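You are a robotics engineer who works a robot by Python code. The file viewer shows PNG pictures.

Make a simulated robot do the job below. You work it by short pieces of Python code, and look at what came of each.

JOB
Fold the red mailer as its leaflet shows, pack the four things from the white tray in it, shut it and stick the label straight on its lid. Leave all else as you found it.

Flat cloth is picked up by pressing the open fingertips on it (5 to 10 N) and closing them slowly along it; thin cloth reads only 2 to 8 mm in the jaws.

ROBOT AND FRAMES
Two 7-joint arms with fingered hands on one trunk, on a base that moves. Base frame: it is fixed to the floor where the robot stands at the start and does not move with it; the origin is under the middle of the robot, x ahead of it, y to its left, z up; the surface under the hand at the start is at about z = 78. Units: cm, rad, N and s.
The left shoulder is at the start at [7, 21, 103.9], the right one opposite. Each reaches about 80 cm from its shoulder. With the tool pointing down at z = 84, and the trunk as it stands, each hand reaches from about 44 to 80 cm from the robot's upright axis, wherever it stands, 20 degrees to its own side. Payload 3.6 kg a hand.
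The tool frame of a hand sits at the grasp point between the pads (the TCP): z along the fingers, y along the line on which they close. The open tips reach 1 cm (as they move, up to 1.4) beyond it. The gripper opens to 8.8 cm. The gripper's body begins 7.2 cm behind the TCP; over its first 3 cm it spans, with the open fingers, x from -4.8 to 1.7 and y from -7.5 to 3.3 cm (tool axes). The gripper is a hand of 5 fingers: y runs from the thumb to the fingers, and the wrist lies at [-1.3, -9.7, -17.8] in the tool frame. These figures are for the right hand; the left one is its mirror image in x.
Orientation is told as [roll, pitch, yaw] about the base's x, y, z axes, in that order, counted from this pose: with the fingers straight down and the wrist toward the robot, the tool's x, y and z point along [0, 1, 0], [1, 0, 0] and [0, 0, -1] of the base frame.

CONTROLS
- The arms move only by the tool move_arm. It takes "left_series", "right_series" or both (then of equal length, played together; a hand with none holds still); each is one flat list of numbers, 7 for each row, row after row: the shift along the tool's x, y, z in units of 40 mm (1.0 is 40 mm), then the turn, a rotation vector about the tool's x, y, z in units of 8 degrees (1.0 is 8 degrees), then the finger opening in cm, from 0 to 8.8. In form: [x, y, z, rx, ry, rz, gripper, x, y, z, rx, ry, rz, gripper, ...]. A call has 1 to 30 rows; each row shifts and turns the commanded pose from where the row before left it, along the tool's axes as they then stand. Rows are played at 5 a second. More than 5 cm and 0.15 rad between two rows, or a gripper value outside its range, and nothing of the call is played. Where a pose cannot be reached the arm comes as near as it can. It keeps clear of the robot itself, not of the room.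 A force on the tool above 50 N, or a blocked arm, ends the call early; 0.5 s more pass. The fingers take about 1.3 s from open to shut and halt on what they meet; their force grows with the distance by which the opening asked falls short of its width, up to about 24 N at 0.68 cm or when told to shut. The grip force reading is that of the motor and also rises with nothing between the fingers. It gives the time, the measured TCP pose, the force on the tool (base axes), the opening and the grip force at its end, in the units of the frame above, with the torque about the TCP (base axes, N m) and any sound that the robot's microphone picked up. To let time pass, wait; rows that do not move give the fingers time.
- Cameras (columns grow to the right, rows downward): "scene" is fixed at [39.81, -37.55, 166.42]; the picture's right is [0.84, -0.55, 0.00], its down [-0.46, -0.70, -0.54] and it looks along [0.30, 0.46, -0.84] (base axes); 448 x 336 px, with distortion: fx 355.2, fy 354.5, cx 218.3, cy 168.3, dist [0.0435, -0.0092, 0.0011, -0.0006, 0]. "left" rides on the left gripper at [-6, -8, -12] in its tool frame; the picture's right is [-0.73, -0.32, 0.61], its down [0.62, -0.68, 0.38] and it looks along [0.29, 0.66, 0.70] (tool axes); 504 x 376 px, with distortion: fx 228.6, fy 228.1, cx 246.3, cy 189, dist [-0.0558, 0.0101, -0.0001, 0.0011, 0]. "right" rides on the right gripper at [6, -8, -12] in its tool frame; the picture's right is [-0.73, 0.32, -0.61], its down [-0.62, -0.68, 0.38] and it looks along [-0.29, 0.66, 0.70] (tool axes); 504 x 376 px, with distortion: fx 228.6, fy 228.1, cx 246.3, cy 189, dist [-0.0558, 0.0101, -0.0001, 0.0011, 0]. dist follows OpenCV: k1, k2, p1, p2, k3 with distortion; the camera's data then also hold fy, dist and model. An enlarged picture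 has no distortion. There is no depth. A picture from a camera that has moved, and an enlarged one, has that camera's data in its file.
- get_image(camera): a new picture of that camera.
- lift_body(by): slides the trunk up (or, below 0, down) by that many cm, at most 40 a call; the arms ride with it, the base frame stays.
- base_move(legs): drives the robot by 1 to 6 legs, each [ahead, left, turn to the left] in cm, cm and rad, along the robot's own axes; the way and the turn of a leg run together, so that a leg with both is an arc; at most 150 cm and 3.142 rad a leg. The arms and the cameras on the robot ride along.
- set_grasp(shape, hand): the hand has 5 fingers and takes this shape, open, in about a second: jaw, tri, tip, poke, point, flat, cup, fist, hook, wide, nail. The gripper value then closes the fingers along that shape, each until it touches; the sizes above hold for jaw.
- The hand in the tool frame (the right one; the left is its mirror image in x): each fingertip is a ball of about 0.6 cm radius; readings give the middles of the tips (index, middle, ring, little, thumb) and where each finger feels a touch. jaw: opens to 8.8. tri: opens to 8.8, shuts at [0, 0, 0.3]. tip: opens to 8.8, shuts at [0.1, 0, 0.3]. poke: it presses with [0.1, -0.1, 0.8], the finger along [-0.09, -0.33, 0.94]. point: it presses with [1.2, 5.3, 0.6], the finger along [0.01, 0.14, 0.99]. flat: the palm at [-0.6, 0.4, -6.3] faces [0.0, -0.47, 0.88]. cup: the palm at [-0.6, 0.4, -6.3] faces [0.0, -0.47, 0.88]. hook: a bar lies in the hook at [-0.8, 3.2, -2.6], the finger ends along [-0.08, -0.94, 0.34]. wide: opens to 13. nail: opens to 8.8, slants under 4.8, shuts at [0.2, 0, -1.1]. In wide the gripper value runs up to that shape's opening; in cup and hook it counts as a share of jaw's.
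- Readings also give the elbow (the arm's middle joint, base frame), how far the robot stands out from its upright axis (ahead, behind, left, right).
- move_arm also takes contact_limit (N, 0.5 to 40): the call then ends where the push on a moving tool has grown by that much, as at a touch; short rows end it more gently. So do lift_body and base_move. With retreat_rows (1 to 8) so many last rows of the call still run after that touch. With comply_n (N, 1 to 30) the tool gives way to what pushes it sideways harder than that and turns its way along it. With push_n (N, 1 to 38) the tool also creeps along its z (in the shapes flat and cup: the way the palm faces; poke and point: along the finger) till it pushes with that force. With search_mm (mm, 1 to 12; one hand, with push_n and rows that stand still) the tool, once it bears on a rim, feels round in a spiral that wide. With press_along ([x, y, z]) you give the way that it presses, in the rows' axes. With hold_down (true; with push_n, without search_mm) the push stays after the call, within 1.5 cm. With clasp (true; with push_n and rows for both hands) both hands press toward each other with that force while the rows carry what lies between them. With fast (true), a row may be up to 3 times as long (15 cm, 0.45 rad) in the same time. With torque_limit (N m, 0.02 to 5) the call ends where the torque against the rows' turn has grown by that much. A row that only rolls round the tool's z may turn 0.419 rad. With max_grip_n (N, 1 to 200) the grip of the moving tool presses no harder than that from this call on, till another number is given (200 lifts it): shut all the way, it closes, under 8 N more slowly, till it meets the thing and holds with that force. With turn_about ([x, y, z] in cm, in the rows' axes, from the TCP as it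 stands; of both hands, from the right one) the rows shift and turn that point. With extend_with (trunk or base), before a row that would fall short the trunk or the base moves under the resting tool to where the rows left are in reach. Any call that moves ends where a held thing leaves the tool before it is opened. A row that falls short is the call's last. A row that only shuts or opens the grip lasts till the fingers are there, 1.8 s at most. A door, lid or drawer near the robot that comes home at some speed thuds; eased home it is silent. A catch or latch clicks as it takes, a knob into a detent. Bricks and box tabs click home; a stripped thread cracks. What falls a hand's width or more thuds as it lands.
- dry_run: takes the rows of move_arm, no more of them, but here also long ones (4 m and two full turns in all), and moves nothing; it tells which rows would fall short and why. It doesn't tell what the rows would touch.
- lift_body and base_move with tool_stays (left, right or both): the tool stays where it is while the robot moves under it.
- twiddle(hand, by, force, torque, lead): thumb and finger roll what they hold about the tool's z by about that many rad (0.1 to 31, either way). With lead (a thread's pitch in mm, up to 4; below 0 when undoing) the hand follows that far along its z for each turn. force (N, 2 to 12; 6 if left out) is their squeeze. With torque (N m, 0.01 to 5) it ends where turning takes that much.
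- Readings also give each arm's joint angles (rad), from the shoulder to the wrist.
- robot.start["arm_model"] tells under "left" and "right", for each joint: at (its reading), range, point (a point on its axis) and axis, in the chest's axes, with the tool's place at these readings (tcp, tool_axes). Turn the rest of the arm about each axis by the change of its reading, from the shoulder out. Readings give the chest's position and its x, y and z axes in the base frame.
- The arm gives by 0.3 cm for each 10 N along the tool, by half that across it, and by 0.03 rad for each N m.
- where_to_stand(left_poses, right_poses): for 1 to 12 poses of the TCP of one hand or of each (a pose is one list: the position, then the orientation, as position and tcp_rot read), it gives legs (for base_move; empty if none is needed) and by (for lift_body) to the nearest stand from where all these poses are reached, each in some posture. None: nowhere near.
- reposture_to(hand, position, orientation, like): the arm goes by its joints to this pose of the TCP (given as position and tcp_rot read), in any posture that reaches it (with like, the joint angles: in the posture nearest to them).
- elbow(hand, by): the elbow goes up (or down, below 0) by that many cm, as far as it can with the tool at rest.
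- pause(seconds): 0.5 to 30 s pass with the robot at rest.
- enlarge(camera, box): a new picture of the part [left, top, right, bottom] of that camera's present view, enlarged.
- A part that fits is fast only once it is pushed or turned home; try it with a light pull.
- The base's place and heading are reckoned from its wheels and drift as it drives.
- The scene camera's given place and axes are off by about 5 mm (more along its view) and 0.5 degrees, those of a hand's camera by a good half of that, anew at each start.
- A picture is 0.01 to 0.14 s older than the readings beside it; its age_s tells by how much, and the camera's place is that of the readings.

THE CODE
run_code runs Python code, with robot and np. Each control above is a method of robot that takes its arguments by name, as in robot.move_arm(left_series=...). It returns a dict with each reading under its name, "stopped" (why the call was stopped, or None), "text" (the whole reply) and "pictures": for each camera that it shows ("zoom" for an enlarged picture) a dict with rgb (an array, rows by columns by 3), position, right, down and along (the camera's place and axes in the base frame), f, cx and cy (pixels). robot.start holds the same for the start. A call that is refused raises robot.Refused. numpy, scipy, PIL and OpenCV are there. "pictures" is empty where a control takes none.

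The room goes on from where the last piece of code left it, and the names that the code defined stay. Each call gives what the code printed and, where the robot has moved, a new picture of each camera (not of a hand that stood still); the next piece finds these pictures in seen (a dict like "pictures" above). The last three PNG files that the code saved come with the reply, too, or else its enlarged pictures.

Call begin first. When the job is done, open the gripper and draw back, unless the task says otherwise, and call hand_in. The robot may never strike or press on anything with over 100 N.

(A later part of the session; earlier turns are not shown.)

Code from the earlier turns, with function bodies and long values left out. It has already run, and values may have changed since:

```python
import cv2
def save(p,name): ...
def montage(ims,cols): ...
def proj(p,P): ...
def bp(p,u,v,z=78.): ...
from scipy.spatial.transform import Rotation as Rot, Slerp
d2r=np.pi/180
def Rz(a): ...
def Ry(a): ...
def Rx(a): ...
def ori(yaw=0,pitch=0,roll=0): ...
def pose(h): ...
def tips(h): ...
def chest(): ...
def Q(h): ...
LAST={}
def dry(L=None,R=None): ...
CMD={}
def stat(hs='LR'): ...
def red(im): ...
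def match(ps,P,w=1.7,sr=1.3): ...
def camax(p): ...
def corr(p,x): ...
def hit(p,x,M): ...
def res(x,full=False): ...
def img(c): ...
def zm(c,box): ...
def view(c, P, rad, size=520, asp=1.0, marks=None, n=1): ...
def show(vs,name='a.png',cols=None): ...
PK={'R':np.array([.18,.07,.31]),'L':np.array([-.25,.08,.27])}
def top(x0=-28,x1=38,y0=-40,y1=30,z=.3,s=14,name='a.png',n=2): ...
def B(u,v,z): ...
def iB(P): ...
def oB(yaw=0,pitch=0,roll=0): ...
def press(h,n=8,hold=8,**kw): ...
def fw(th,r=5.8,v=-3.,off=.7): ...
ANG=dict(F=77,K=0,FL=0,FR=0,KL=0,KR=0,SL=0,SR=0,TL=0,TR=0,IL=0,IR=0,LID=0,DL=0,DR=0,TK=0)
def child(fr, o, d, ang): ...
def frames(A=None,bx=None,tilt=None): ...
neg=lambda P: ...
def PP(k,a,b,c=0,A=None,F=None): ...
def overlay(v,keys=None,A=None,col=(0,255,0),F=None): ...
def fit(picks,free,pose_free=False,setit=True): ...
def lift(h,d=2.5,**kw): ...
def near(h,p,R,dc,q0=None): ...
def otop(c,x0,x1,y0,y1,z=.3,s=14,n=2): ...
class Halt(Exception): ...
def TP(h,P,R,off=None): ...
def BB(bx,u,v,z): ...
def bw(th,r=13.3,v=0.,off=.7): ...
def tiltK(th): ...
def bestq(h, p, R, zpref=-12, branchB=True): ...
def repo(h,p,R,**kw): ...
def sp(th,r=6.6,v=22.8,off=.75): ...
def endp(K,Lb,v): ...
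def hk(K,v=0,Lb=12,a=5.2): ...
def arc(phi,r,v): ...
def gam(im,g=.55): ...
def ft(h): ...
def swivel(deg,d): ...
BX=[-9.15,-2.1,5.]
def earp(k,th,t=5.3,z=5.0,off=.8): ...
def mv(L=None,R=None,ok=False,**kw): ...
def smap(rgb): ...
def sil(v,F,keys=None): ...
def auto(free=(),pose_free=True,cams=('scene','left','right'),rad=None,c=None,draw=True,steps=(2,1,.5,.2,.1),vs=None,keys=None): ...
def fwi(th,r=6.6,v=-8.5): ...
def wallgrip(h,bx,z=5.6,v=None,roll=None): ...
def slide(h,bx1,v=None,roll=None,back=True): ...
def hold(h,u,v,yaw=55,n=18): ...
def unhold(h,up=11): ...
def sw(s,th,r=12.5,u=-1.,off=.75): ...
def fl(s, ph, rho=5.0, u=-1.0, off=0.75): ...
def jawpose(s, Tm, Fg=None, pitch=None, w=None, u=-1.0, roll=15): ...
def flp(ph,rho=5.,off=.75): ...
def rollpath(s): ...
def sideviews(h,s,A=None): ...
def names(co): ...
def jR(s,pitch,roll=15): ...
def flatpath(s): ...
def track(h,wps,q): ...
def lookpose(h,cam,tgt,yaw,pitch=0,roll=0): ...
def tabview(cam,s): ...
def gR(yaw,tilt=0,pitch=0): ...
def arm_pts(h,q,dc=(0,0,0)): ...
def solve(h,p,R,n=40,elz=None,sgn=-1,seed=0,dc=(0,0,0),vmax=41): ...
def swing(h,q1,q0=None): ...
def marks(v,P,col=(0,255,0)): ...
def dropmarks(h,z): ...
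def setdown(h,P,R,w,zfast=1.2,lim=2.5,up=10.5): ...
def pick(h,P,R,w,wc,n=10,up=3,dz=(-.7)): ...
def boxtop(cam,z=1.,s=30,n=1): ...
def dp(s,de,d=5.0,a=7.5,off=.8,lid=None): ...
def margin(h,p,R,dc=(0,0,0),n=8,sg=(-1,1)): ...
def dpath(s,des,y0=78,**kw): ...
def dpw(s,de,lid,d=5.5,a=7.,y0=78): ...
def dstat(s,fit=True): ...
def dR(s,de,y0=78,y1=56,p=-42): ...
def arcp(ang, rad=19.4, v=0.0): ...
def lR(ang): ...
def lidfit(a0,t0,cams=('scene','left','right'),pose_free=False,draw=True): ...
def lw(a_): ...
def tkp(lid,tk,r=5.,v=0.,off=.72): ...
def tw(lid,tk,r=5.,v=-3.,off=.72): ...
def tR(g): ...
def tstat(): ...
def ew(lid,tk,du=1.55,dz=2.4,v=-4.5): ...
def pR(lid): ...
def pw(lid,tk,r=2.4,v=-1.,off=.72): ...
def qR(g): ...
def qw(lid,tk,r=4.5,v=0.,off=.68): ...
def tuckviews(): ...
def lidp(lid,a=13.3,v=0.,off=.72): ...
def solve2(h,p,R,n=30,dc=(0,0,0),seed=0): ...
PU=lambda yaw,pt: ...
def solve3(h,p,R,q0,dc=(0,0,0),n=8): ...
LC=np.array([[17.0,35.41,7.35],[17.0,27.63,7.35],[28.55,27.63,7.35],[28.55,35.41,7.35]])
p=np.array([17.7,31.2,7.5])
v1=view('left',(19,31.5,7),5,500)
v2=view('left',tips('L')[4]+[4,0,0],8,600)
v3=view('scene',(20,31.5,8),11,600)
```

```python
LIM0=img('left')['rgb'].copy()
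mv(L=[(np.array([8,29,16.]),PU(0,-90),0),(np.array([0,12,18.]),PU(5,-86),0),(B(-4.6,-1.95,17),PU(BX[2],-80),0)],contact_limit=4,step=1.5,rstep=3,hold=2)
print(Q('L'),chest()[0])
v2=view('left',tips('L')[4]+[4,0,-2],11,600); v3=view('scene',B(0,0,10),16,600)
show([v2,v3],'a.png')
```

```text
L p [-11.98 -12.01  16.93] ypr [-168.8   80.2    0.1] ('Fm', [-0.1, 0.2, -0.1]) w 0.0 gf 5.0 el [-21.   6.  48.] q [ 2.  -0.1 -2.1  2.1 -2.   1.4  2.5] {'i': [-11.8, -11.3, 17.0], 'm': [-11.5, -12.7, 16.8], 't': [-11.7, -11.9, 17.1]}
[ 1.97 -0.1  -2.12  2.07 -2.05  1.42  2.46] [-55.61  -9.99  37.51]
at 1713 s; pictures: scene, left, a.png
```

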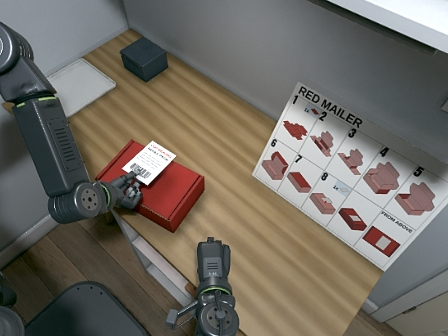

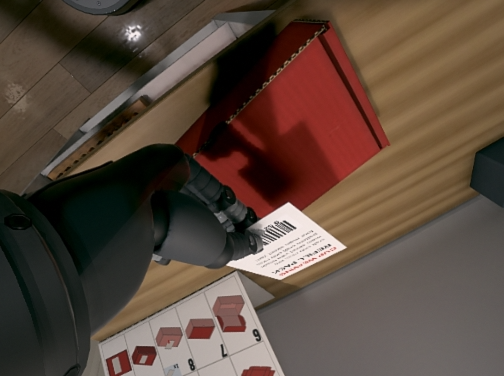

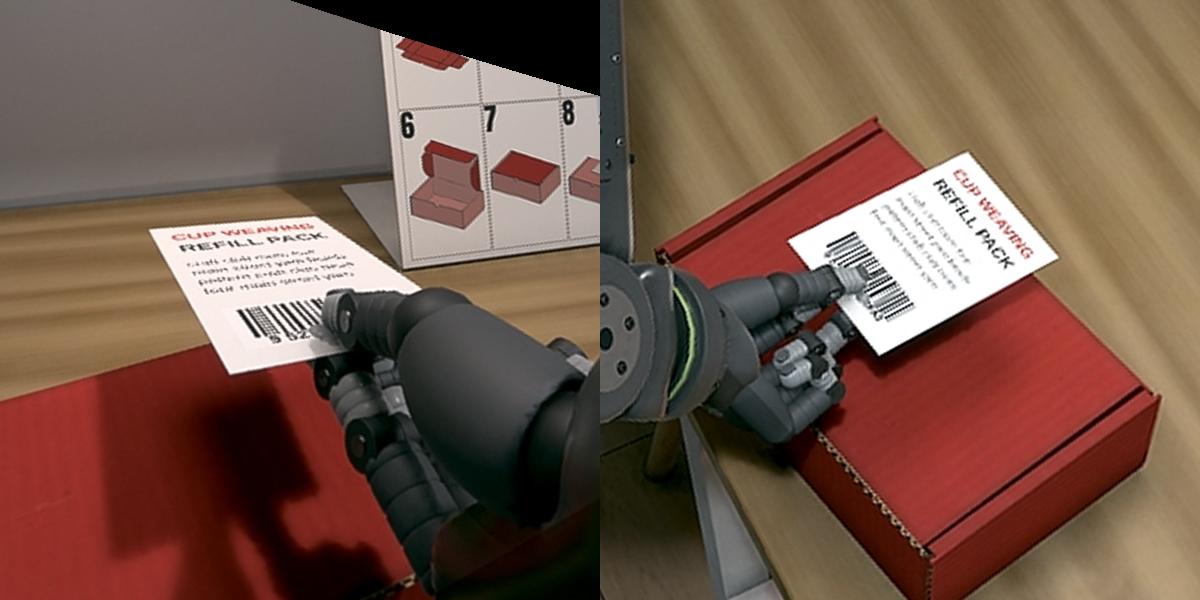

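```python
from scipy.optimize import least_squares
from scipy.ndimage import map_coordinates
LW,LL=7.62,11.5
def lcorn(x,W=None,Ln=None):
    W=W or LW; Ln=Ln or LL
    Rm=Rz(x[3])@Ry(x[4])@Rx(x[5])
    return x[:3]+np.array([[-Ln/2,W/2,0],[-Ln/2,-W/2,0],[Ln/2,-W/2,0],[Ln/2,W/2,0]])@Rm.T
# corners: near-left, near-right, far-right, far-left
obs=[(v2,0,228,374),(v2,3,149,229),(v2,2,317,216),(v3,0,188,240),(v3,1,281,356),(v3,2,459,258),(v3,3,368,151)]
def fitl(obs,x0,free=False):
    def f(y):
        C=lcorn(y[:6],*(y[6:] if free else ()))
        return np.concatenate([(proj(v,C[i])-[a,b])/v['f']*np.linalg.norm(C[i]-v['position']) for v,i,a,b in obs])
    s=least_squares(f,np.r_[x0,[LW,LL]] if free else x0); return s.x,np.abs(s.fun).max()
x0_=np.r_[B(0,-2,16),11,10,0]
for fr in (False,True):
    xl,e=fitl(obs,x0_,fr); print(xl.round(2),e,iB(xl[:3]))
xl,e=fitl(obs[3:],x0_); print('scene',xl.round(2),e)
xl,e=fitl(obs[:3],x0_); print('left',xl.round(2),e)
save(montage([LIM0,img('left')['rgb']],2),'a.png')
```

```text
[ -7.38 -11.33  16.94   9.89   9.04   5.98] 0.24709362495890022 [-0.13 -2.21 16.94]
[ -7.38 -11.32  16.92   9.8    8.67   6.02   7.61  11.4 ] 0.24937723838894332 [-0.13 -2.2  16.92]
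scene [ -7.31 -11.23  17.04  10.49   9.25   7.79] 0.019462817609789688
left [ -7.53 -11.47  16.8    9.8    8.39   6.52] 1.8355612210400414e-10
at 1713 s; pictures: a.png
```

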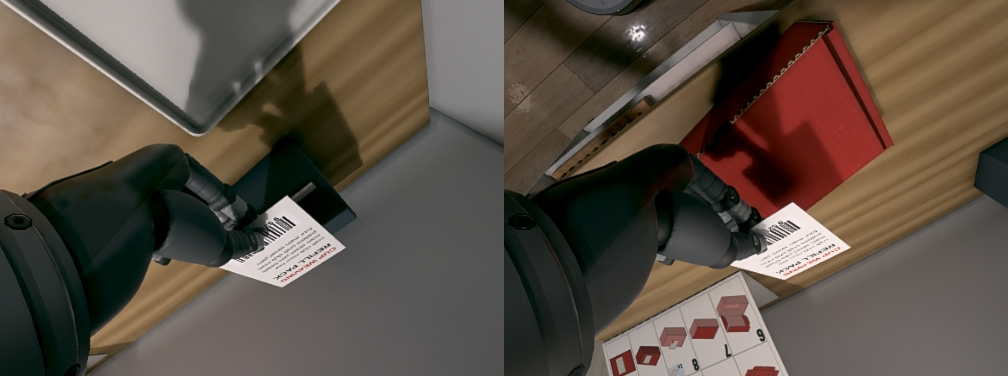

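```python
def hand_for(xl,xt):
    pL,RL=pose('L'); Rl=Rz(xl[3])@Ry(xl[4])@Rx(xl[5]); Rt=Rz(xt[3])@Ry(xt[4])@Rx(xt[5])
    D=Rt@Rl.T; return xt[:3]+D@(pL-xl[:3]), D@RL
xl,e=fitl(obs,x0_)
def tgt(tilt,dz=0,du=0,dv=0,dy=0):
    far=B(5.72+du,-1.95+dv,7.9+dz); Rt=Rz(BX[2]+dy)@Ry(tilt)
    return np.r_[far-Rt@[LL/2,0,0],BX[2]+dy,tilt,0]
for dz in (3,0):
    ph,Rh=hand_for(xl,tgt(13,dz)); print(iB(ph))
    for dc in [(0,0,0),(0,0,-8),(0,0,-15)]: print(dc,solve3('L',ph,Rh,Q('L'),dc=dc))
ph3,Rh3=hand_for(xl,tgt(13,3))
dry(L=[(ph3,Rh3,0),(ph,Rh,0),(ph+Rz(BX[2])@[-4,0,0],Rh,0)])
for yw,pt in [(70,-25),(85,-15),(95,-15),(95,-25)]:
    Rr=ori(yw,pt); pr,_=TP('R',B(5,-2,8),Rr,PK['R'])
    print(yw,pt,solve('R',pr,Rr,n=12)[:1], 'cam',iB(pr+Rr@[6,-8,-12]).round(0))
```

```text
[-4.52 -1.91 12.5 ]
(0, 0, 0) [(0.21, [1.98, -0.17, -2.26, 2.03, -2.09, 1.2, 2.64], [-21.0, 4.0, 48.0])]
(0, 0, -8) [(0.16, [2.13, -0.05, -2.09, 2.1, -1.92, 1.25, 2.48], [-22.0, 7.0, 45.0])]
(0, 0, -15) [(0.17, [2.71, -0.23, -2.26, 2.1, -1.45, 0.73, 2.34], [-35.0, 2.0, 48.0])]
[-4.52 -1.91  9.5 ]
(0, 0, 0) [(0.18, [1.92, -0.22, -2.33, 1.99, -2.15, 1.18, 2.69], [-21.0, 3.0, 46.0])]
(0, 0, -8) [(0.18, [2.08, -0.09, -2.16, 2.08, -1.99, 1.23, 2.54], [-22.0, 6.0, 43.0])]
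(0, 0, -15) [(0.16, [2.22, -0.0, -2.03, 2.11, -1.81, 1.26, 2.39], [-24.0, 9.0, 40.0])]
every row is in reach
left fingertips at the last pose, as now bent (base frame): [[44.3, 10.0, 87.2], [44.9, 8.6, 87.1], [40.8, 5.1, 89.5], [40.9, 4.1, 89.7], [44.7, 9.5, 88.0]]
70 -25 [(np.float64(0.39), array([ 1.04,  0.68, -1.38,  1.62,  1.76, -0.46, -0.69]), array([-26., -48.,  25.]))] cam [ -6. -10.  16.]
85 -15 [(np.float64(0.38), array([ 0.93,  0.48, -1.03,  1.43,  1.64, -1.01, -0.88]), array([-25., -43.,  22.]))] cam [ -4. -11.  18.]
95 -15 [(np.float64(0.37), array([ 1.17,  0.49, -1.38,  1.28,  2.06, -0.97, -1.18]), array([-22., -43.,  27.]))] cam [ -2. -12.  18.]
95 -25 [(np.float64(0.38), array([ 1.11,  0.51, -1.35,  1.23,  2.26, -0.95, -1.39]), array([-23., -43.,  25.]))] cam [ -2. -14.  16.]
at 1713 s; pictures: scene
```

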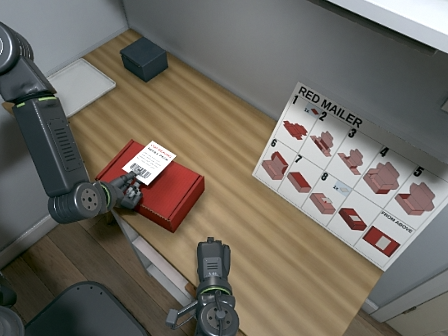

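```python
mv(L=[(ph3,Rh3,0)],contact_limit=3,step=1,rstep=2,hold=2)
Rr=ori(88,-22)
wp=[(np.array([-4,-32,17.]),ori(70,-25),0),TP('R',B(6,-14,13),Rr,PK['R'])+(0,)]
t=dry(R=wp+[TP('R',B(5,-2,11),Rr,PK['R'])+(0,),TP('R',B(5,-2,8),Rr,PK['R'])+(0,)])
if 'every row' in t:
    mv(R=wp,contact_limit=5,hold=2)
c=B(0,-2,11)
vs=[view('left',c,10,600),view('scene',c,15,600),view('right',c,10,600)]
show(vs,'a.png')
```

```text
L p [-11.75 -11.98  12.4 ] ypr [-145.1   75.2   22.2] ('Fm', [-0.4, 0.2, -0.0]) w 0.0 gf 5.2 el [-19.   8.  43.] q [ 1.8 -0.  -2.1  2.  -2.2  1.4  2.5] {'i': [-11.6, -11.2, 12.2], 'm': [-11.3, -12.7, 12.4], 't': [-11.5, -11.9, 12.5]}
every row is in reach
right fingertips at the last pose, as now bent (base frame): [[56.7, 14.8, 85.8], [57.9, 13.4, 89.7], [59.4, 13.2, 90.2], [60.5, 13.1, 90.5], [56.7, 13.3, 89.2]]
R p [  1.3  -22.13  13.27] ypr [ 88.2 -21.9  -0.5] ('Fm', [0.0, -0.3, -0.1]) w 0.01 gf 0.1 el [-25. -49.  30.] q [ 1.2  0.7 -1.4  1.3 -0.8  1.   1.8]
at 1725 s; pictures: scene, right, left, a.png
```

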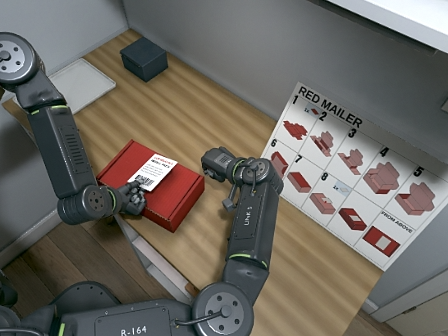

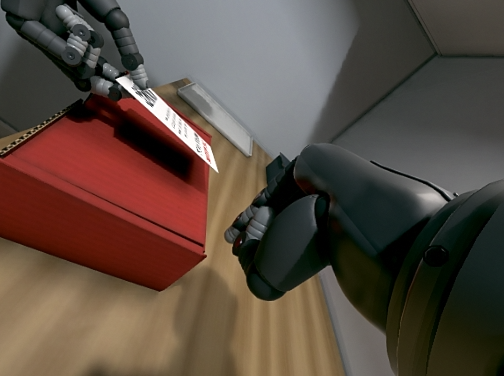

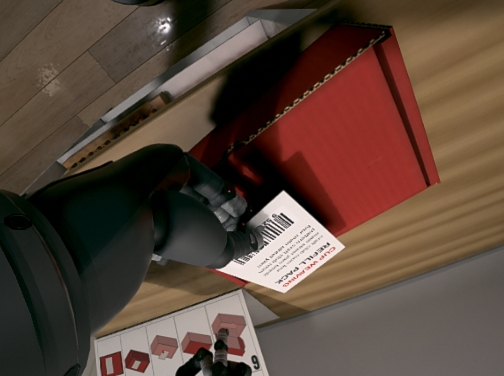

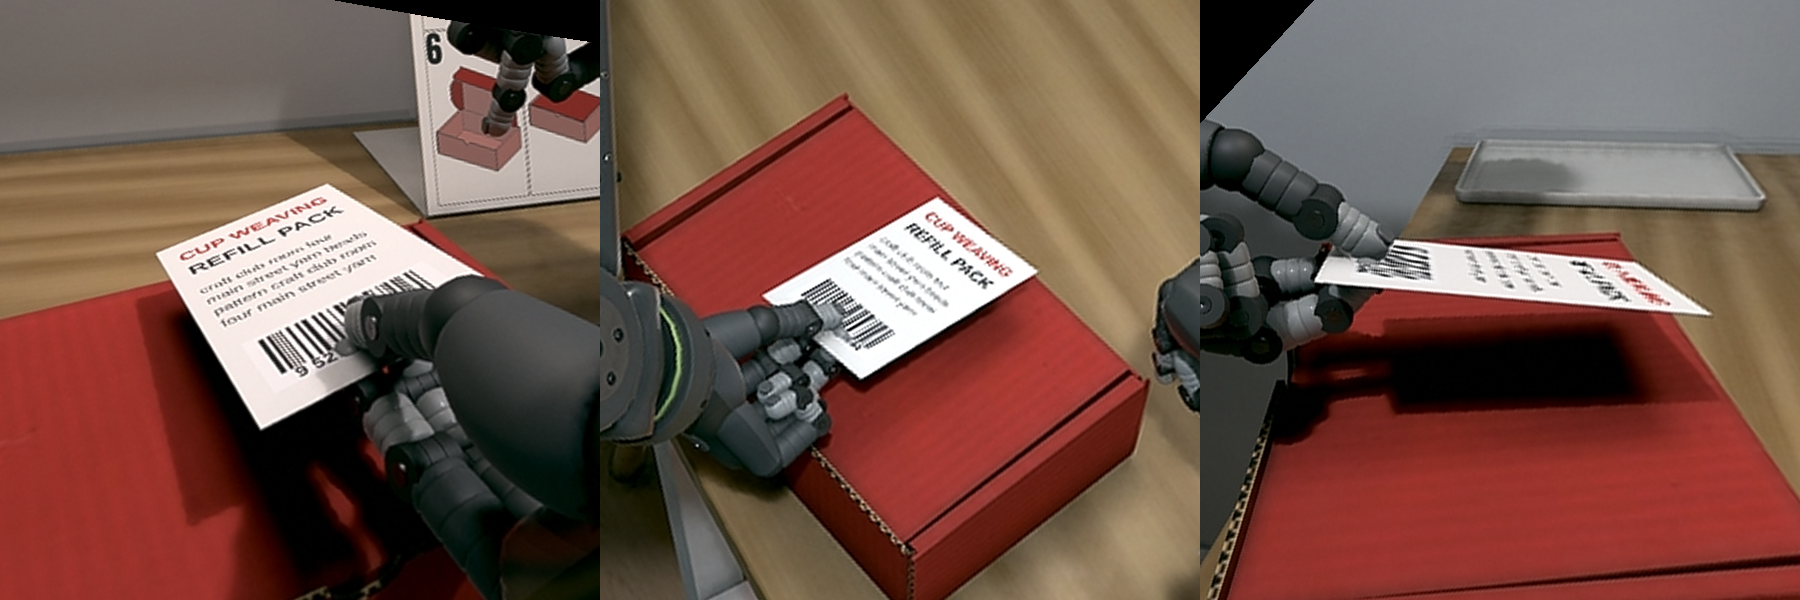

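```python
obs=[(vs[0],0,260,429),(vs[0],3,156,253),(vs[0],2,325,184),(vs[1],0,163,298),(vs[1],1,262,378),(vs[1],2,438,271),(vs[1],3,339,197),(vs[2],1,115,282),(vs[2],2,511,315),(vs[2],3,419,256)]
x0_=np.r_[B(0,-2,12),11,10,0]
def pr(n,xl,e): print(n,'box',iB(xl[:3]).round(2),'dyaw %.1f tilt %.1f roll %.1f'%(xl[3]-BX[2],xl[4],xl[5]),xl[6:].round(2),'err %.2f'%e)
for fr in (False,True):
    xl,e=fitl(obs,x0_,fr); pr('all',xl,e)
for n,o in (('left',obs[:3]),('scene',obs[3:7]),('right',obs[7:])):
    xl,e=fitl(o,x0_); pr(n,xl,e)
print(tips('L')[[0,1,4]],[iB(t).round(2) for t in tips('L')[[0,1,4]]])
print(ANG,BX)
show([overlay(v,('LID',)) for v in vs],'a.png')
```

```text
all box [ 0.   -2.03 12.25] dyaw 0.9 tilt 8.8 roll -10.0 [] err 0.51
all box [ 0.02 -2.02 12.22] dyaw 0.5 tilt 7.9 roll -10.3 [ 7.54 11.2 ] err 0.44
left box [ 0.39 -2.24 11.82] dyaw -0.1 tilt 7.1 roll -10.9 [] err 0.00
scene box [ 0.38 -1.69 11.75] dyaw -0.2 tilt 7.8 roll -11.3 [] err 0.04
right box [-0.07 -1.95 12.2 ] dyaw 5.0 tilt 10.1 roll -8.2 [] err 0.00
[[-11.71 -11.36  11.87]
 [-11.32 -12.7   12.05]
 [-11.37 -11.76  12.86]] [array([-4.38, -1.41, 11.87]), array([-4.26, -2.8 , 12.05]), array([-4.13, -1.87, 12.86])]
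{'F': 90.5, 'K': 89.83449712289797, 'FL': 90, 'FR': 90, 'KL': 90, 'KR': 90, 'SL': 90, 'SR': 90, 'TL': 90, 'TR': 90, 'IL': 90, 'IR': 90, 'LID': 91.53985831415973, 'DL': 88, 'DR': 88, 'TK': 89} [-7.674037585689658, -9.139463172483007, 10.94658018159742]
at 1725 s; pictures: a.png
```

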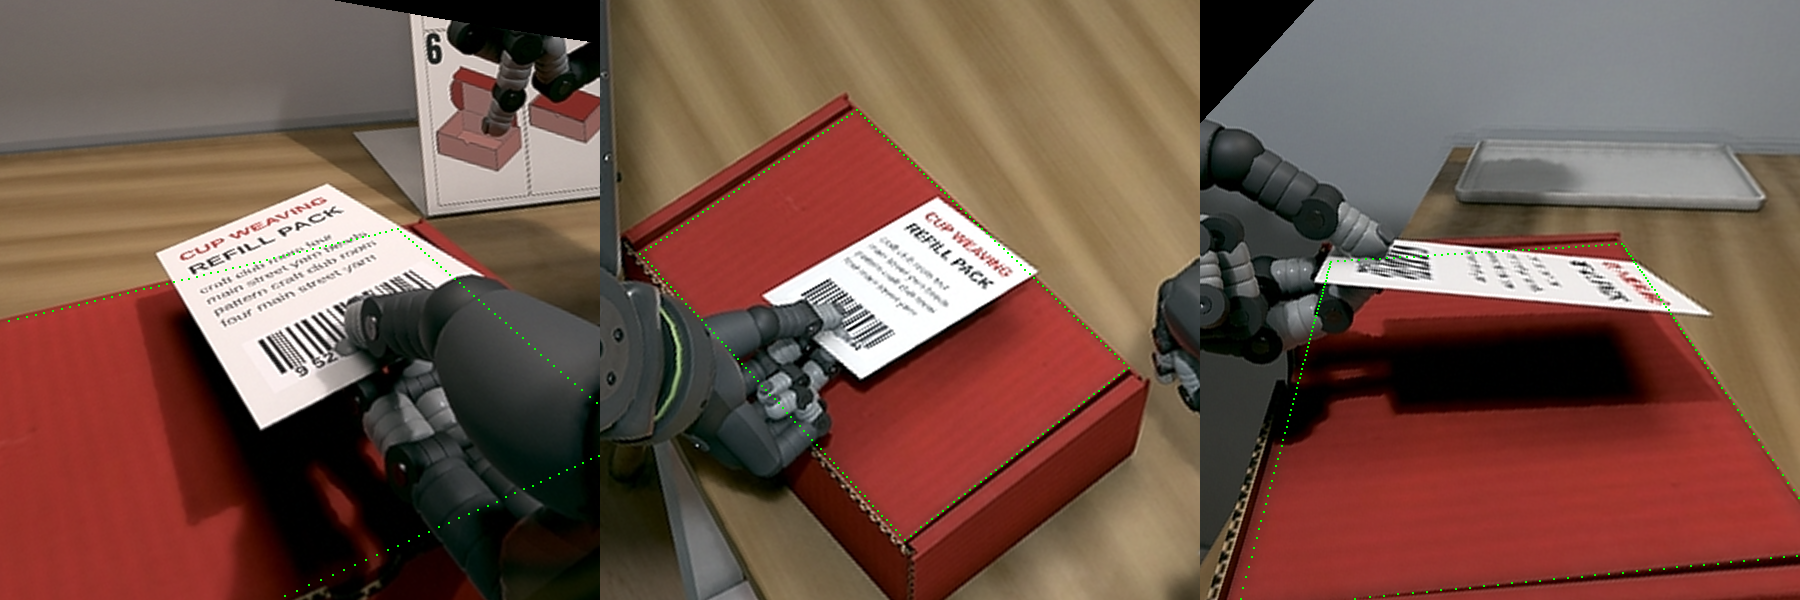

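```python
LW,LL=7.56,11.3
xl,e=fitl(obs[:7],x0_); pr('L+S',xl,e)
xt=tgt(12,1.3,du=-.1); xt[5]=-2
ph,Rh=hand_for(xl,xt); print(iB(ph))
t=dry(L=[(ph,Rh,0)])
mv(L=[(ph,Rh,0)],contact_limit=2,step=.6,rstep=1.5,hold=3)
c=B(0,-2,10)
vs=[view('left',c,9,600),view('scene',c,11,600),view('right',c,9,600)]
show(vs,'a.png')
```

```text
L+S box [ 0.1  -2.01 12.2 ] dyaw -0.2 tilt 7.8 roll -11.5 [] err 0.18
[-4.52 -1.89 10.92]
every row is in reach
left fingertips at the last pose, as now bent (base frame): [[47.8, 11.8, 88.5], [48.5, 10.5, 88.5], [44.5, 6.8, 90.9], [44.7, 5.7, 90.9], [48.2, 11.3, 89.3]]
L p [-11.67 -11.94  10.75] ypr [-179.9   71.6  -12.6] ('Fm', [0.1, -0.3, -0.3]) w 0.0 gf 5.4 el [-19.   7.  42.] q [ 1.8 -0.1 -2.1  1.9 -2.   1.4  2.3] {'i': [-11.4, -11.2, 10.7], 'm': [-11.2, -12.5, 10.6], 't': [-11.4, -11.8, 10.8]}
at 1727 s; pictures: scene, left, a.png
```

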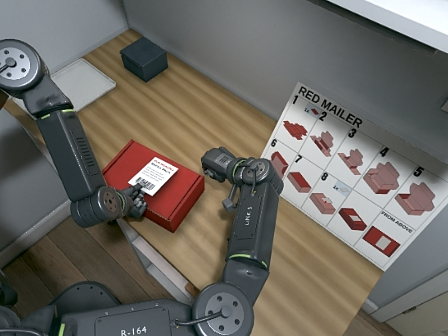

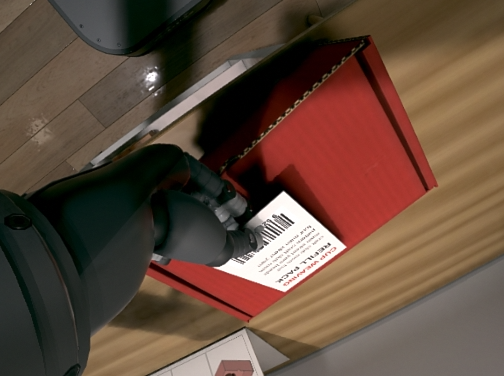

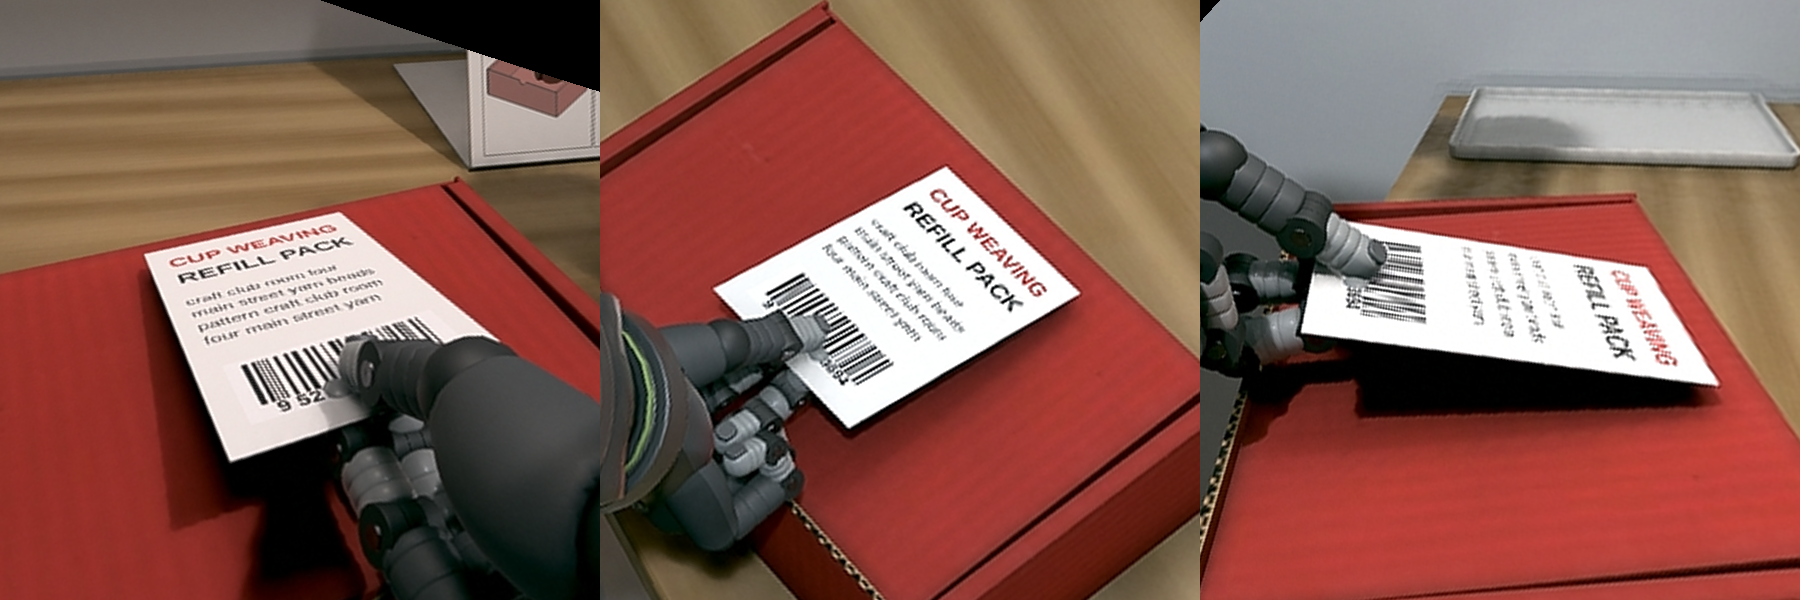

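```python
def ledge(v,xl,w=10,n=40):
    g=cv2.GaussianBlur(v['rgb'][...,1].astype(np.float32),(0,0),1.0); C=proj(v,lcorn(xl)); cen=C.mean(0); out=[]
    for i in range(4):
        a,b=C[i],C[(i+1)%4]; d=(b-a)/np.linalg.norm(b-a); nr=np.array([-d[1],d[0]]); 
        if nr@(a-cen)<0: nr=-nr
        for t in np.linspace(.05,.95,n):
            P=a+(b-a)*t; s=np.arange(-w,w+.01,.25); X=P+s[:,None]*nr
            if X.min()<1 or X.max()>len(g)-2: continue
            f=map_coordinates(g,[X[:,1],X[:,0]],order=1); df=-np.gradient(f); k=df.argmax()
            if 10<k<len(s)-11 and f[k-10]>160 and f[k+10]<125: out.append((i,*X[k]))
    return np.array(out)
def lfit(vs,x0,ws=(22,8),free=False):
    x=np.array(x0[:6],float)
    for w in ws:
        E=[ledge(v,x,w) for v in vs]
        def f(y):
            C3=lcorn(y[:6],*(y[6:] if free else ())); r=[]
            for v,e in zip(vs,E):
                if len(e)==0: continue
                C=proj(v,C3); i=e[:,0].astype(int); a=C[i]; d=C[(i+1)%4]-a; d/=np.linalg.norm(d,axis=1)[:,None]
                r.append(((e[:,1]-a[:,0])*d[:,1]-(e[:,2]-a[:,1])*d[:,0])/v['f']*np.linalg.norm(y[:3]-v['position']))
            return np.concatenate(r)
        s=least_squares(f,np.r_[x,[LW,LL]] if free else x,loss='soft_l1',f_scale=.04); x=s.x[:6]
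    return s.x,np.median(np.abs(s.fun))
obs=[(vs[0],0,229,461),(vs[0],3,144,253),(vs[0],2,338,212),(vs[1],0,113,288),(vs[1],1,246,428),(vs[1],2,481,292),(vs[1],3,346,167),(vs[2],1,101,333),(vs[2],2,519,386),(vs[2],3,447,267)]
xl,e=fitl(obs,x0_); pr('corners',xl,e)
for n,v in (('L+S',vs[:2]),('all',vs),('L',vs[:1]),('S',vs[1:2]),('R',vs[2:])):
    y,e=lfit(v,xl); pr(n,y,e); print('   far',[iB(c).round(2) for c in lcorn(y)[2:]])
y,e=lfit(vs,xl,free=True); pr('free',y,e)
print([iB(t).round(2) for t in tips('L')])
```

```text
corners box [ 0.09 -1.86 10.12] dyaw 0.3 tilt 11.8 roll -0.0 [] err 0.22
L+S box [ 0.1  -1.87 10.35] dyaw 0.8 tilt 12.0 roll 2.1 [] err 0.03
   far [array([ 5.65, -5.57,  9.03]), array([5.6 , 1.99, 9.31])]
all box [ 0.12 -1.88 10.17] dyaw 1.0 tilt 12.4 roll 0.8 [] err 0.05
   far [array([ 5.7 , -5.57,  8.91]), array([5.59, 1.99, 9.01])]
L box [-0.14 -1.97 10.15] dyaw 0.9 tilt 11.8 roll 0.4 [] err 0.00
   far [array([ 5.44, -5.67,  8.97]), array([5.34, 1.89, 9.02])]
S box [-0.28 -2.29 11.23] dyaw 0.5 tilt 12.4 roll -0.0 [] err 0.00
   far [array([ 5.27, -6.02, 10.02]), array([ 5.21,  1.54, 10.02])]
R box [ 0.13 -1.89 10.14] dyaw 0.5 tilt 12.2 roll 0.5 [] err 0.01
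   far [array([ 5.68, -5.62,  8.92]), array([5.62, 1.94, 8.98])]
free box [ 0.17 -1.85 10.13] dyaw 1.4 tilt 13.2 roll 1.1 [ 7.5  11.48] err 0.05
[array([-4.32, -1.33, 10.32]), array([-4.29, -2.65, 10.2 ]), array([-9.37, -4.28, 12.75]), array([-9.77, -5.34, 12.83]), array([-4.03, -2.01, 11.12])]
at 1727 s; pictures: none, as the robot has not moved
```

```python
LW,LL=7.62,11.43
def redge(v,A,Bp,z,w=10,n=60):
    im=v['rgb'].astype(np.float32); g=cv2.GaussianBlur(im[...,1]/(im[...,0]+8),(0,0),1.0)
    a,b=proj(v,A),proj(v,Bp); d=(b-a)/np.linalg.norm(b-a); nr=np.array([-d[1],d[0]])
    if nr@(a-proj(v,B(0,0,z)))<0: nr=-nr
    out=[]
    for t in np.linspace(0,1,n):
        s=np.arange(-w,w+.01,.25); X=a+(b-a)*t+s[:,None]*nr
        if X.min()<1 or X.max()>len(g)-2: continue
        f=map_coordinates(g,[X[:,1],X[:,0]],order=1); k=np.gradient(f).argmax()
        if 10<k<len(s)-11 and f[k-10]<.4 and .55<f[k+10]<.9: out.append(iB(bp(v,*X[k],z=z)))
    return np.array(out)
vb=[view('left',B(2,0,8),16,900),view('scene',B(0,0,8),16,900),view('right',B(2,0,8),14,900)]
for v in vb:
    E=redge(v,B(7.63,-10.5,7.85),B(7.63,10.5,7.85),7.85,w=16)
    k=np.polyfit(E[:,1],E[:,0],1); print(len(E),'u0 %.2f'%k[1],'yaw %.2f'%(-np.degrees(np.arctan(k[0]))),'sd %.3f'%np.std(E[:,0]-np.polyval(k,E[:,1])),E[:,1].min().round(1),E[:,1].max().round(1))
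for n,v in (('L',vs[:1]),('S',vs[1:2]),('R',vs[2:])):
    y,e=lfit(v,xl); pr(n,y,e); print('   far',[iB(c).round(2) for c in lcorn(y)[2:]])
```

```text
60 u0 7.54 yaw -0.15 sd 0.017 -10.4 10.5
38 u0 7.71 yaw -0.02 sd 0.008 -9.8 10.5
13 u0 7.60 yaw -0.13 sd 0.009 -10.3 10.5
L box [-0.02 -2.01 10.04] dyaw 0.8 tilt 11.9 roll 0.4 [] err 0.00
   far [array([ 5.62, -5.74,  8.84]), array([5.52, 1.88, 8.89])]
S box [ 0.03 -1.92 10.5 ] dyaw 0.6 tilt 12.5 roll 0.1 [] err 0.00
   far [array([ 5.65, -5.68,  9.25]), array([5.58, 1.94, 9.27])]
R box [ 0.15 -1.65 10.01] dyaw 0.6 tilt 12.2 roll 0.6 [] err 0.01
   far [array([ 5.77, -5.4 ,  8.77]), array([5.71, 2.22, 8.85])]
at 1727 s; pictures: 1893_zoom.png, 1895_zoom.png, 1897_zoom.png
```

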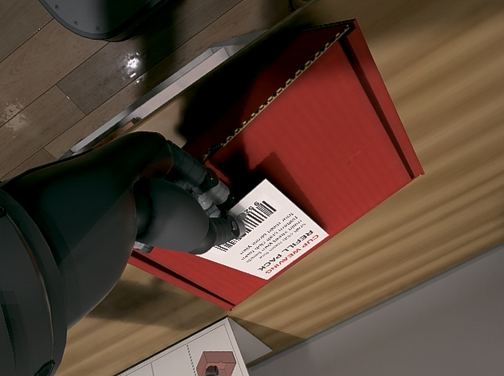

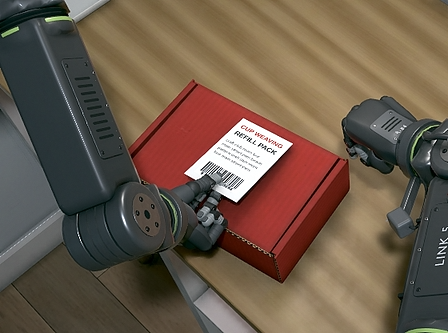

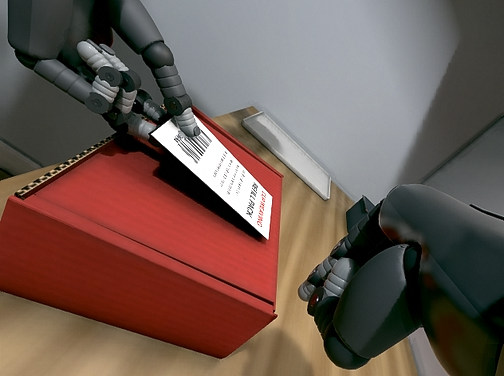

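```python
xl,e=lfit(vs,xl); pr('all',xl,e); xl[3]=BX[2]+.75; xl[4]=12.1; xl[5]=.4
xt=tgt(12.1,.2,du=.08); xt[5]=.2
ph,Rh=hand_for(xl,xt); print(iB(ph))
dp=CMD['L'][0]-pose('L')[0]; dR=CMD['L'][1]@pose('L')[1].T; print(dp,Rot.from_matrix(dR).as_rotvec()/d2r)
mv(L=[(ph,Rh,0)],contact_limit=1.5,step=.3,rstep=1,hold=3)
c=B(0,-2,9)
vs=[view('left',c,9,600),view('scene',c,11,600),view('right',c,9,600)]
for n,v in (('all',vs),('L',vs[:1]),('S',vs[1:2]),('R',vs[2:])):
    y,e=lfit(v,xt); pr(n,y,e); print('   far',[iB(c).round(2) for c in lcorn(y)[2:]])
show(vs,'a.png')
```

```text
all box [ 0.15 -1.82 10.13] dyaw 1.6 tilt 13.0 roll 0.9 [] err 0.05
[-4.4  -2.06  9.92]
[-0.08  0.09  0.17] [ 0.02 -0.21 -0.03]
  + {'stopped in row 4 (left hand)': "the force on the tool changed by as much as was asked; the commanded pose now lies on the row's line, as far along as the tool got"}
  STOP: stopped in row 4 (left hand): the force on the tool changed by as much as was asked; the commanded pose now lies on the row's line, as far along as the tool got
L p [-11.62 -12.    10.38] ypr [179.6  71.5 -12.7] ('F', [0.4, 0.2, -0.1]) w 0.0 gf 5.2 el [-19.   6.  41.] q [ 1.8 -0.1 -2.1  1.9 -2.1  1.4  2.3] {'i': [-11.4, -11.2, 10.3], 'm': [-11.2, -12.6, 10.3], 't': [-11.3, -11.8, 10.4]}
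Traceback (most recent call last):
  File "code240", line 5, in <module>
    mv(L=[(ph,Rh,0)],contact_limit=1.5,step=.3,rstep=1,hold=3)
    ~~^^^^^^^^^^^^^^^^^^^^^^^^^^^^^^^^^^^^^^^^^^^^^^^^^^^^^^^^
  File "code91", line 5, in mv
    if not ok and (r.get('short') or r['stopped']): raise Halt('halted')
                                                    ^^^^^^^^^^^^^^^^^^^^
Halt: halted
at 1729 s; pictures: scene, left
```

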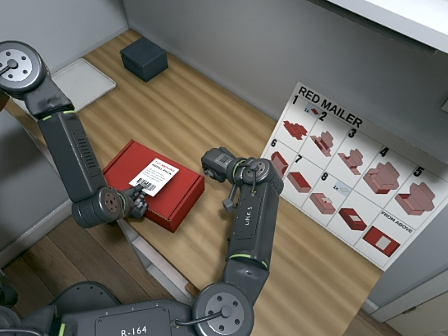

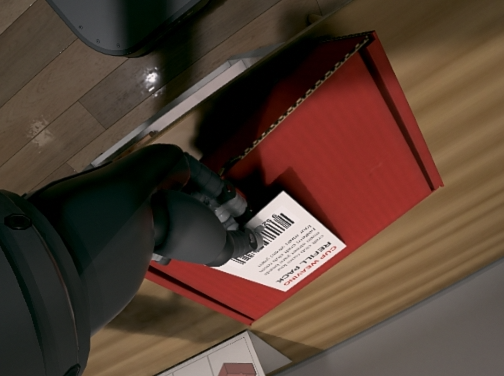

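```python
c=B(0,-2,9)
vs=[view('left',c,9,600),view('scene',c,11,600),view('right',c,9,600)]
for n,v in (('L',vs[:1]),('S',vs[1:2]),('R',vs[2:])):
    y,e=lfit(v,xt); pr(n,y,e); print('   far',[iB(c).round(2) for c in lcorn(y)[2:]])
w=[view('right',B(-7.5,-3,9),5,700),view('scene',B(-8,-3,8),7,700)]
show([gam(v['rgb'],.6) for v in w],'a.png')
for v in [view('left',B(2,0,8),16,900),view('scene',B(0,0,8),16,900)]:
    E=redge(v,B(7.63,-10.5,7.85),B(7.63,10.5,7.85),7.85,w=16)
    k=np.polyfit(E[:,1],E[:,0],1); print(len(E),'u0 %.2f'%k[1],'yaw %.2f'%(-np.degrees(np.arctan(k[0]))))
```

```text
L box [ 0.14 -2.    9.42] dyaw 0.8 tilt 12.2 roll -0.1 [] err 0.00
   far [array([ 5.78, -5.73,  8.22]), array([5.67, 1.89, 8.21])]
S box [ 0.13 -2.03  9.98] dyaw 0.5 tilt 12.9 roll -0.3 [] err 0.00
   far [array([ 5.74, -5.8 ,  8.72]), array([5.67, 1.82, 8.69])]
R box [ 0.23 -1.76  9.53] dyaw 0.6 tilt 12.6 roll 0.2 [] err 0.01
   far [array([ 5.84, -5.51,  8.27]), array([5.76, 2.11, 8.3 ])]
60 u0 7.42 yaw -0.09
42 u0 7.71 yaw -0.02
at 1729 s; pictures: a.png
```

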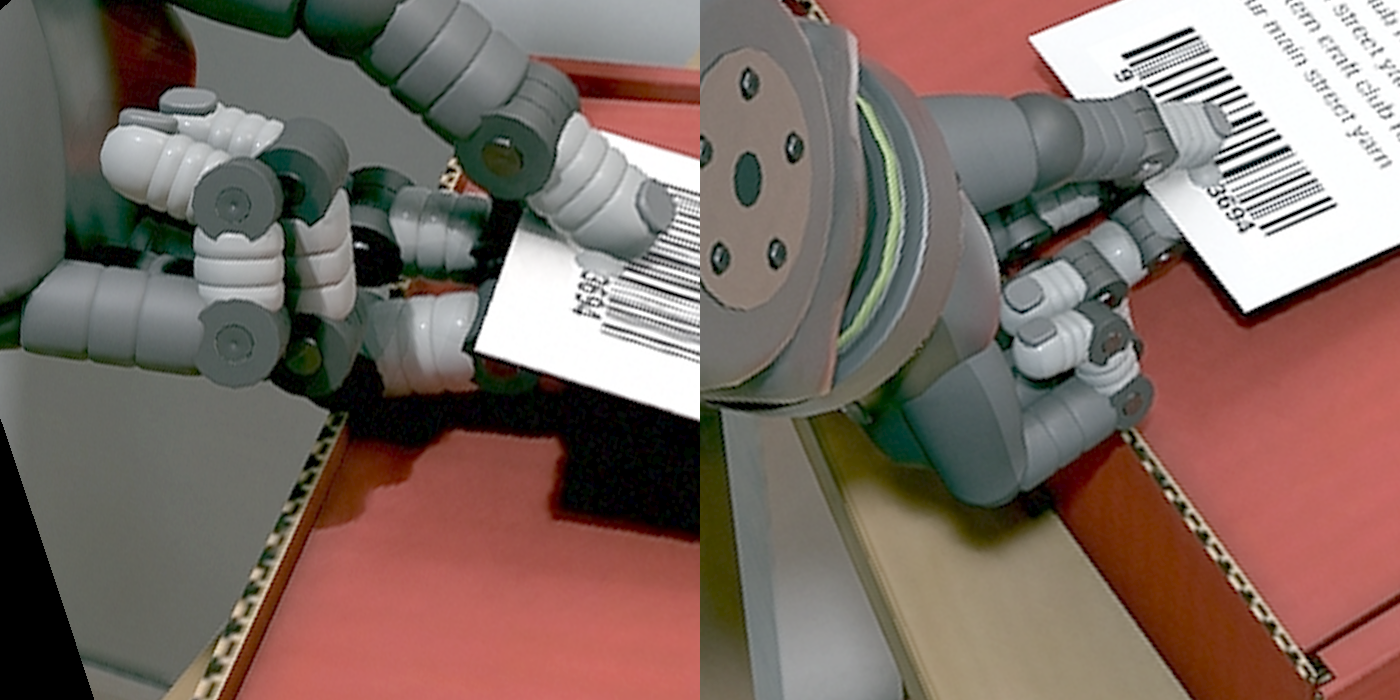

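```python
xl=np.r_[B(.17,-1.93,9.5),BX[2]+.7,12.4,0]
xt=tgt(13,-.12,du=.08)
ph,Rh=hand_for(xl,xt); print(iB(ph),iB(pose('L')[0]))
mv(L=[(ph,Rh,0)],contact_limit=3,step=.2,rstep=.5,hold=3,ok=True); print(LAST['text'][-400:])
c=B(0,-2,9)
vs=[view('left',c,9,600),view('scene',c,11,600),view('right',c,9,600)]
for n,v in (('L',vs[:1]),('S',vs[1:2]),('R',vs[2:])):
    y,e=lfit(v,xt); pr(n,y,e); print('   far',[iB(c).round(2) for c in lcorn(y)[2:]])
show(vs,'a.png')
```

```text
[-4.35 -2.02  9.99] [-4.42 -2.06 10.38]
  + {'stopped in row 3 (left hand)': "the force on the tool changed by as much as was asked; the commanded pose now lies on the row's line, as far along as the tool got"}
  STOP: stopped in row 3 (left hand): the force on the tool changed by as much as was asked; the commanded pose now lies on the row's line, as far along as the tool got
L p [-11.55 -12.08  10.25] ypr [179.4  71.2 -12.7] ('F', [-0.0, 0.6, 0.6]) w 0.0 gf 4.8 el [-19.   7.  41.] q [ 1.8 -0.1 -2.1  1.9 -2.   1.4  2.3] {'i': [-11.3, -11.2, 10.2], 'm': [-11.1, -12.7, 10.3], 't': [-11.2, -12.0, 10.3]}
vel left (down, up): [-69.0, 25.0]
robot x, y, heading: [4.83, 1.51, 0.277]
stands out: [62.2, 26.7, 26.9, 46.8]
chest position: [5.26, 1.31, 114.97]
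chest axes: [[0.9619, 0.2732, -0.0033], [-0.2732, 0.962, 0.0014], [0.0035, -0.0004, 1.0]]
stopped in row 3 (left hand): the force on the tool changed by as much as was asked; the commanded pose now lies on the row's line, as far along as the tool got
L box [ 0.03 -2.27  9.51] dyaw 0.5 tilt 12.7 roll -0.9 [] err 0.00
   far [array([ 5.65, -6.03,  8.32]), array([5.56, 1.59, 8.2 ])]
S box [ 0.12 -2.13  9.92] dyaw 0.4 tilt 13.3 roll -1.0 [] err 0.01
   far [array([ 5.72, -5.91,  8.67]), array([5.64, 1.71, 8.54])]
R box [ 0.22 -1.84  9.46] dyaw 0.5 tilt 13.0 roll -0.5 [] err 0.01
   far [array([ 5.83, -5.6 ,  8.21]), array([5.75, 2.02, 8.15])]
at 1730 s; pictures: scene, a.png
```

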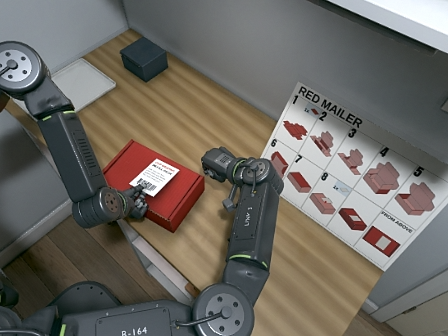

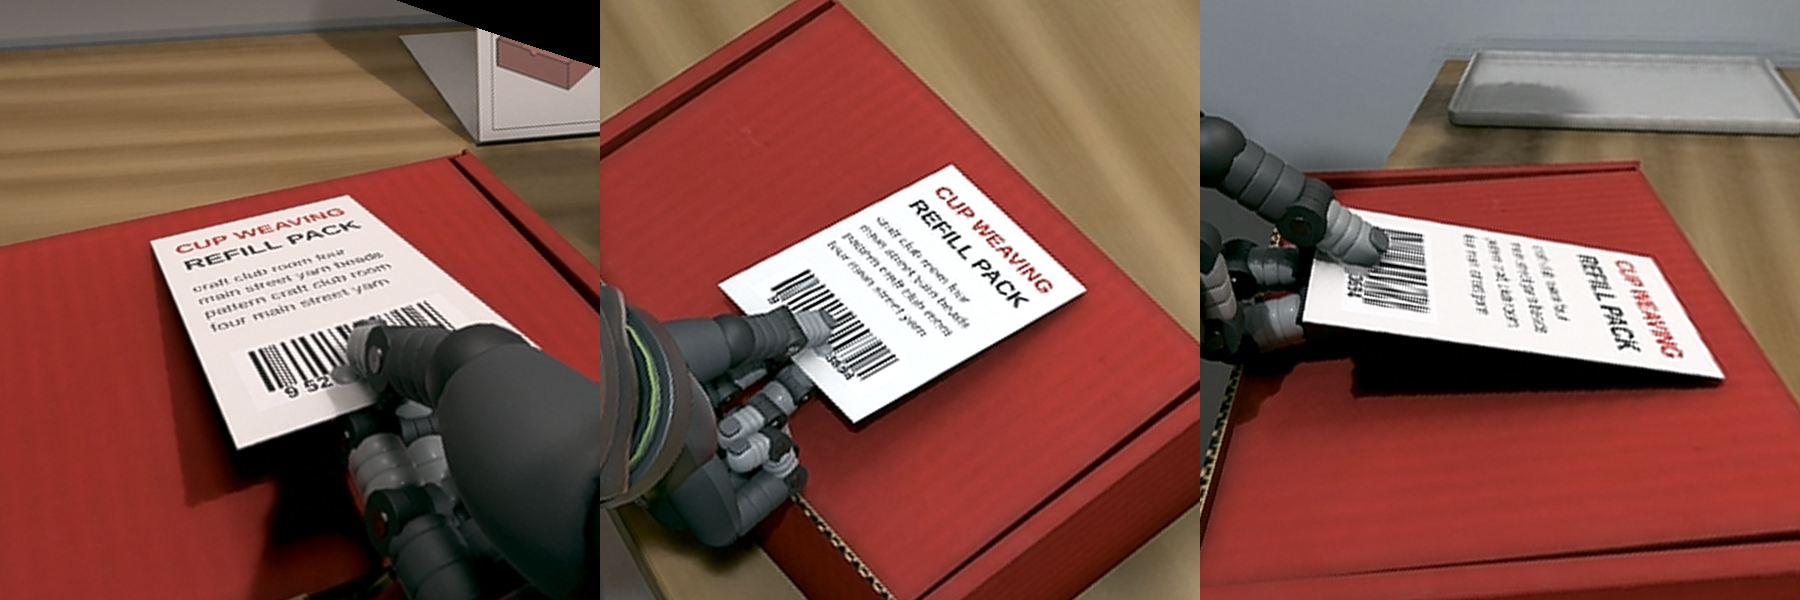

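```python
mv(R=[TP('R',B(5.2,-8,13),Rr,PK['R'])+(0,),TP('R',B(4.8,-2,10),Rr,PK['R'])+(0,)],contact_limit=3,step=1.5,hold=2)
stat('L')
c=B(3,-2,9)
vs=[view('left',c,7,600),view('scene',c,11,600),view('right',c,7,600)]
show([marks(v,[B(4.8,-2,8.3)]) for v in vs],'a.png'); print([iB(t).round(2) for t in tips('R')])
```

```text
R p [ -2.13 -10.48  10.15] ypr [ 88.2 -21.9  -0.5] ('Fm', [0.2, -0.3, -0.1]) w 0.01 gf 0.2 el [-23. -46.  28.] q [ 1.2  0.6 -1.5  1.4 -0.9  0.7  2. ] 
L p [-11.56 -12.07  10.27] ypr [179.4  71.4 -12.6] ('Fm', [-0.2, 0.1, 1.1]) w 0.0 gf 5.1 el [-19.   7.  41.] q [ 1.8 -0.1 -2.1  1.9 -2.   1.4  2.3] {'i': [-11.5, -11.2, 10.3], 'm': [-11.1, -12.8, 10.2], 't': [-11.2, -12.0, 10.4]}
[array([ 5.04, -2.41,  9.86]), array([ 5.42, -4.2 , 13.69]), array([ 6.77, -5.05, 14.25]), array([ 7.6 , -5.64, 14.57]), array([ 4.27, -3.8 , 13.25])]
at 1735 s; pictures: scene, right, a.png
```

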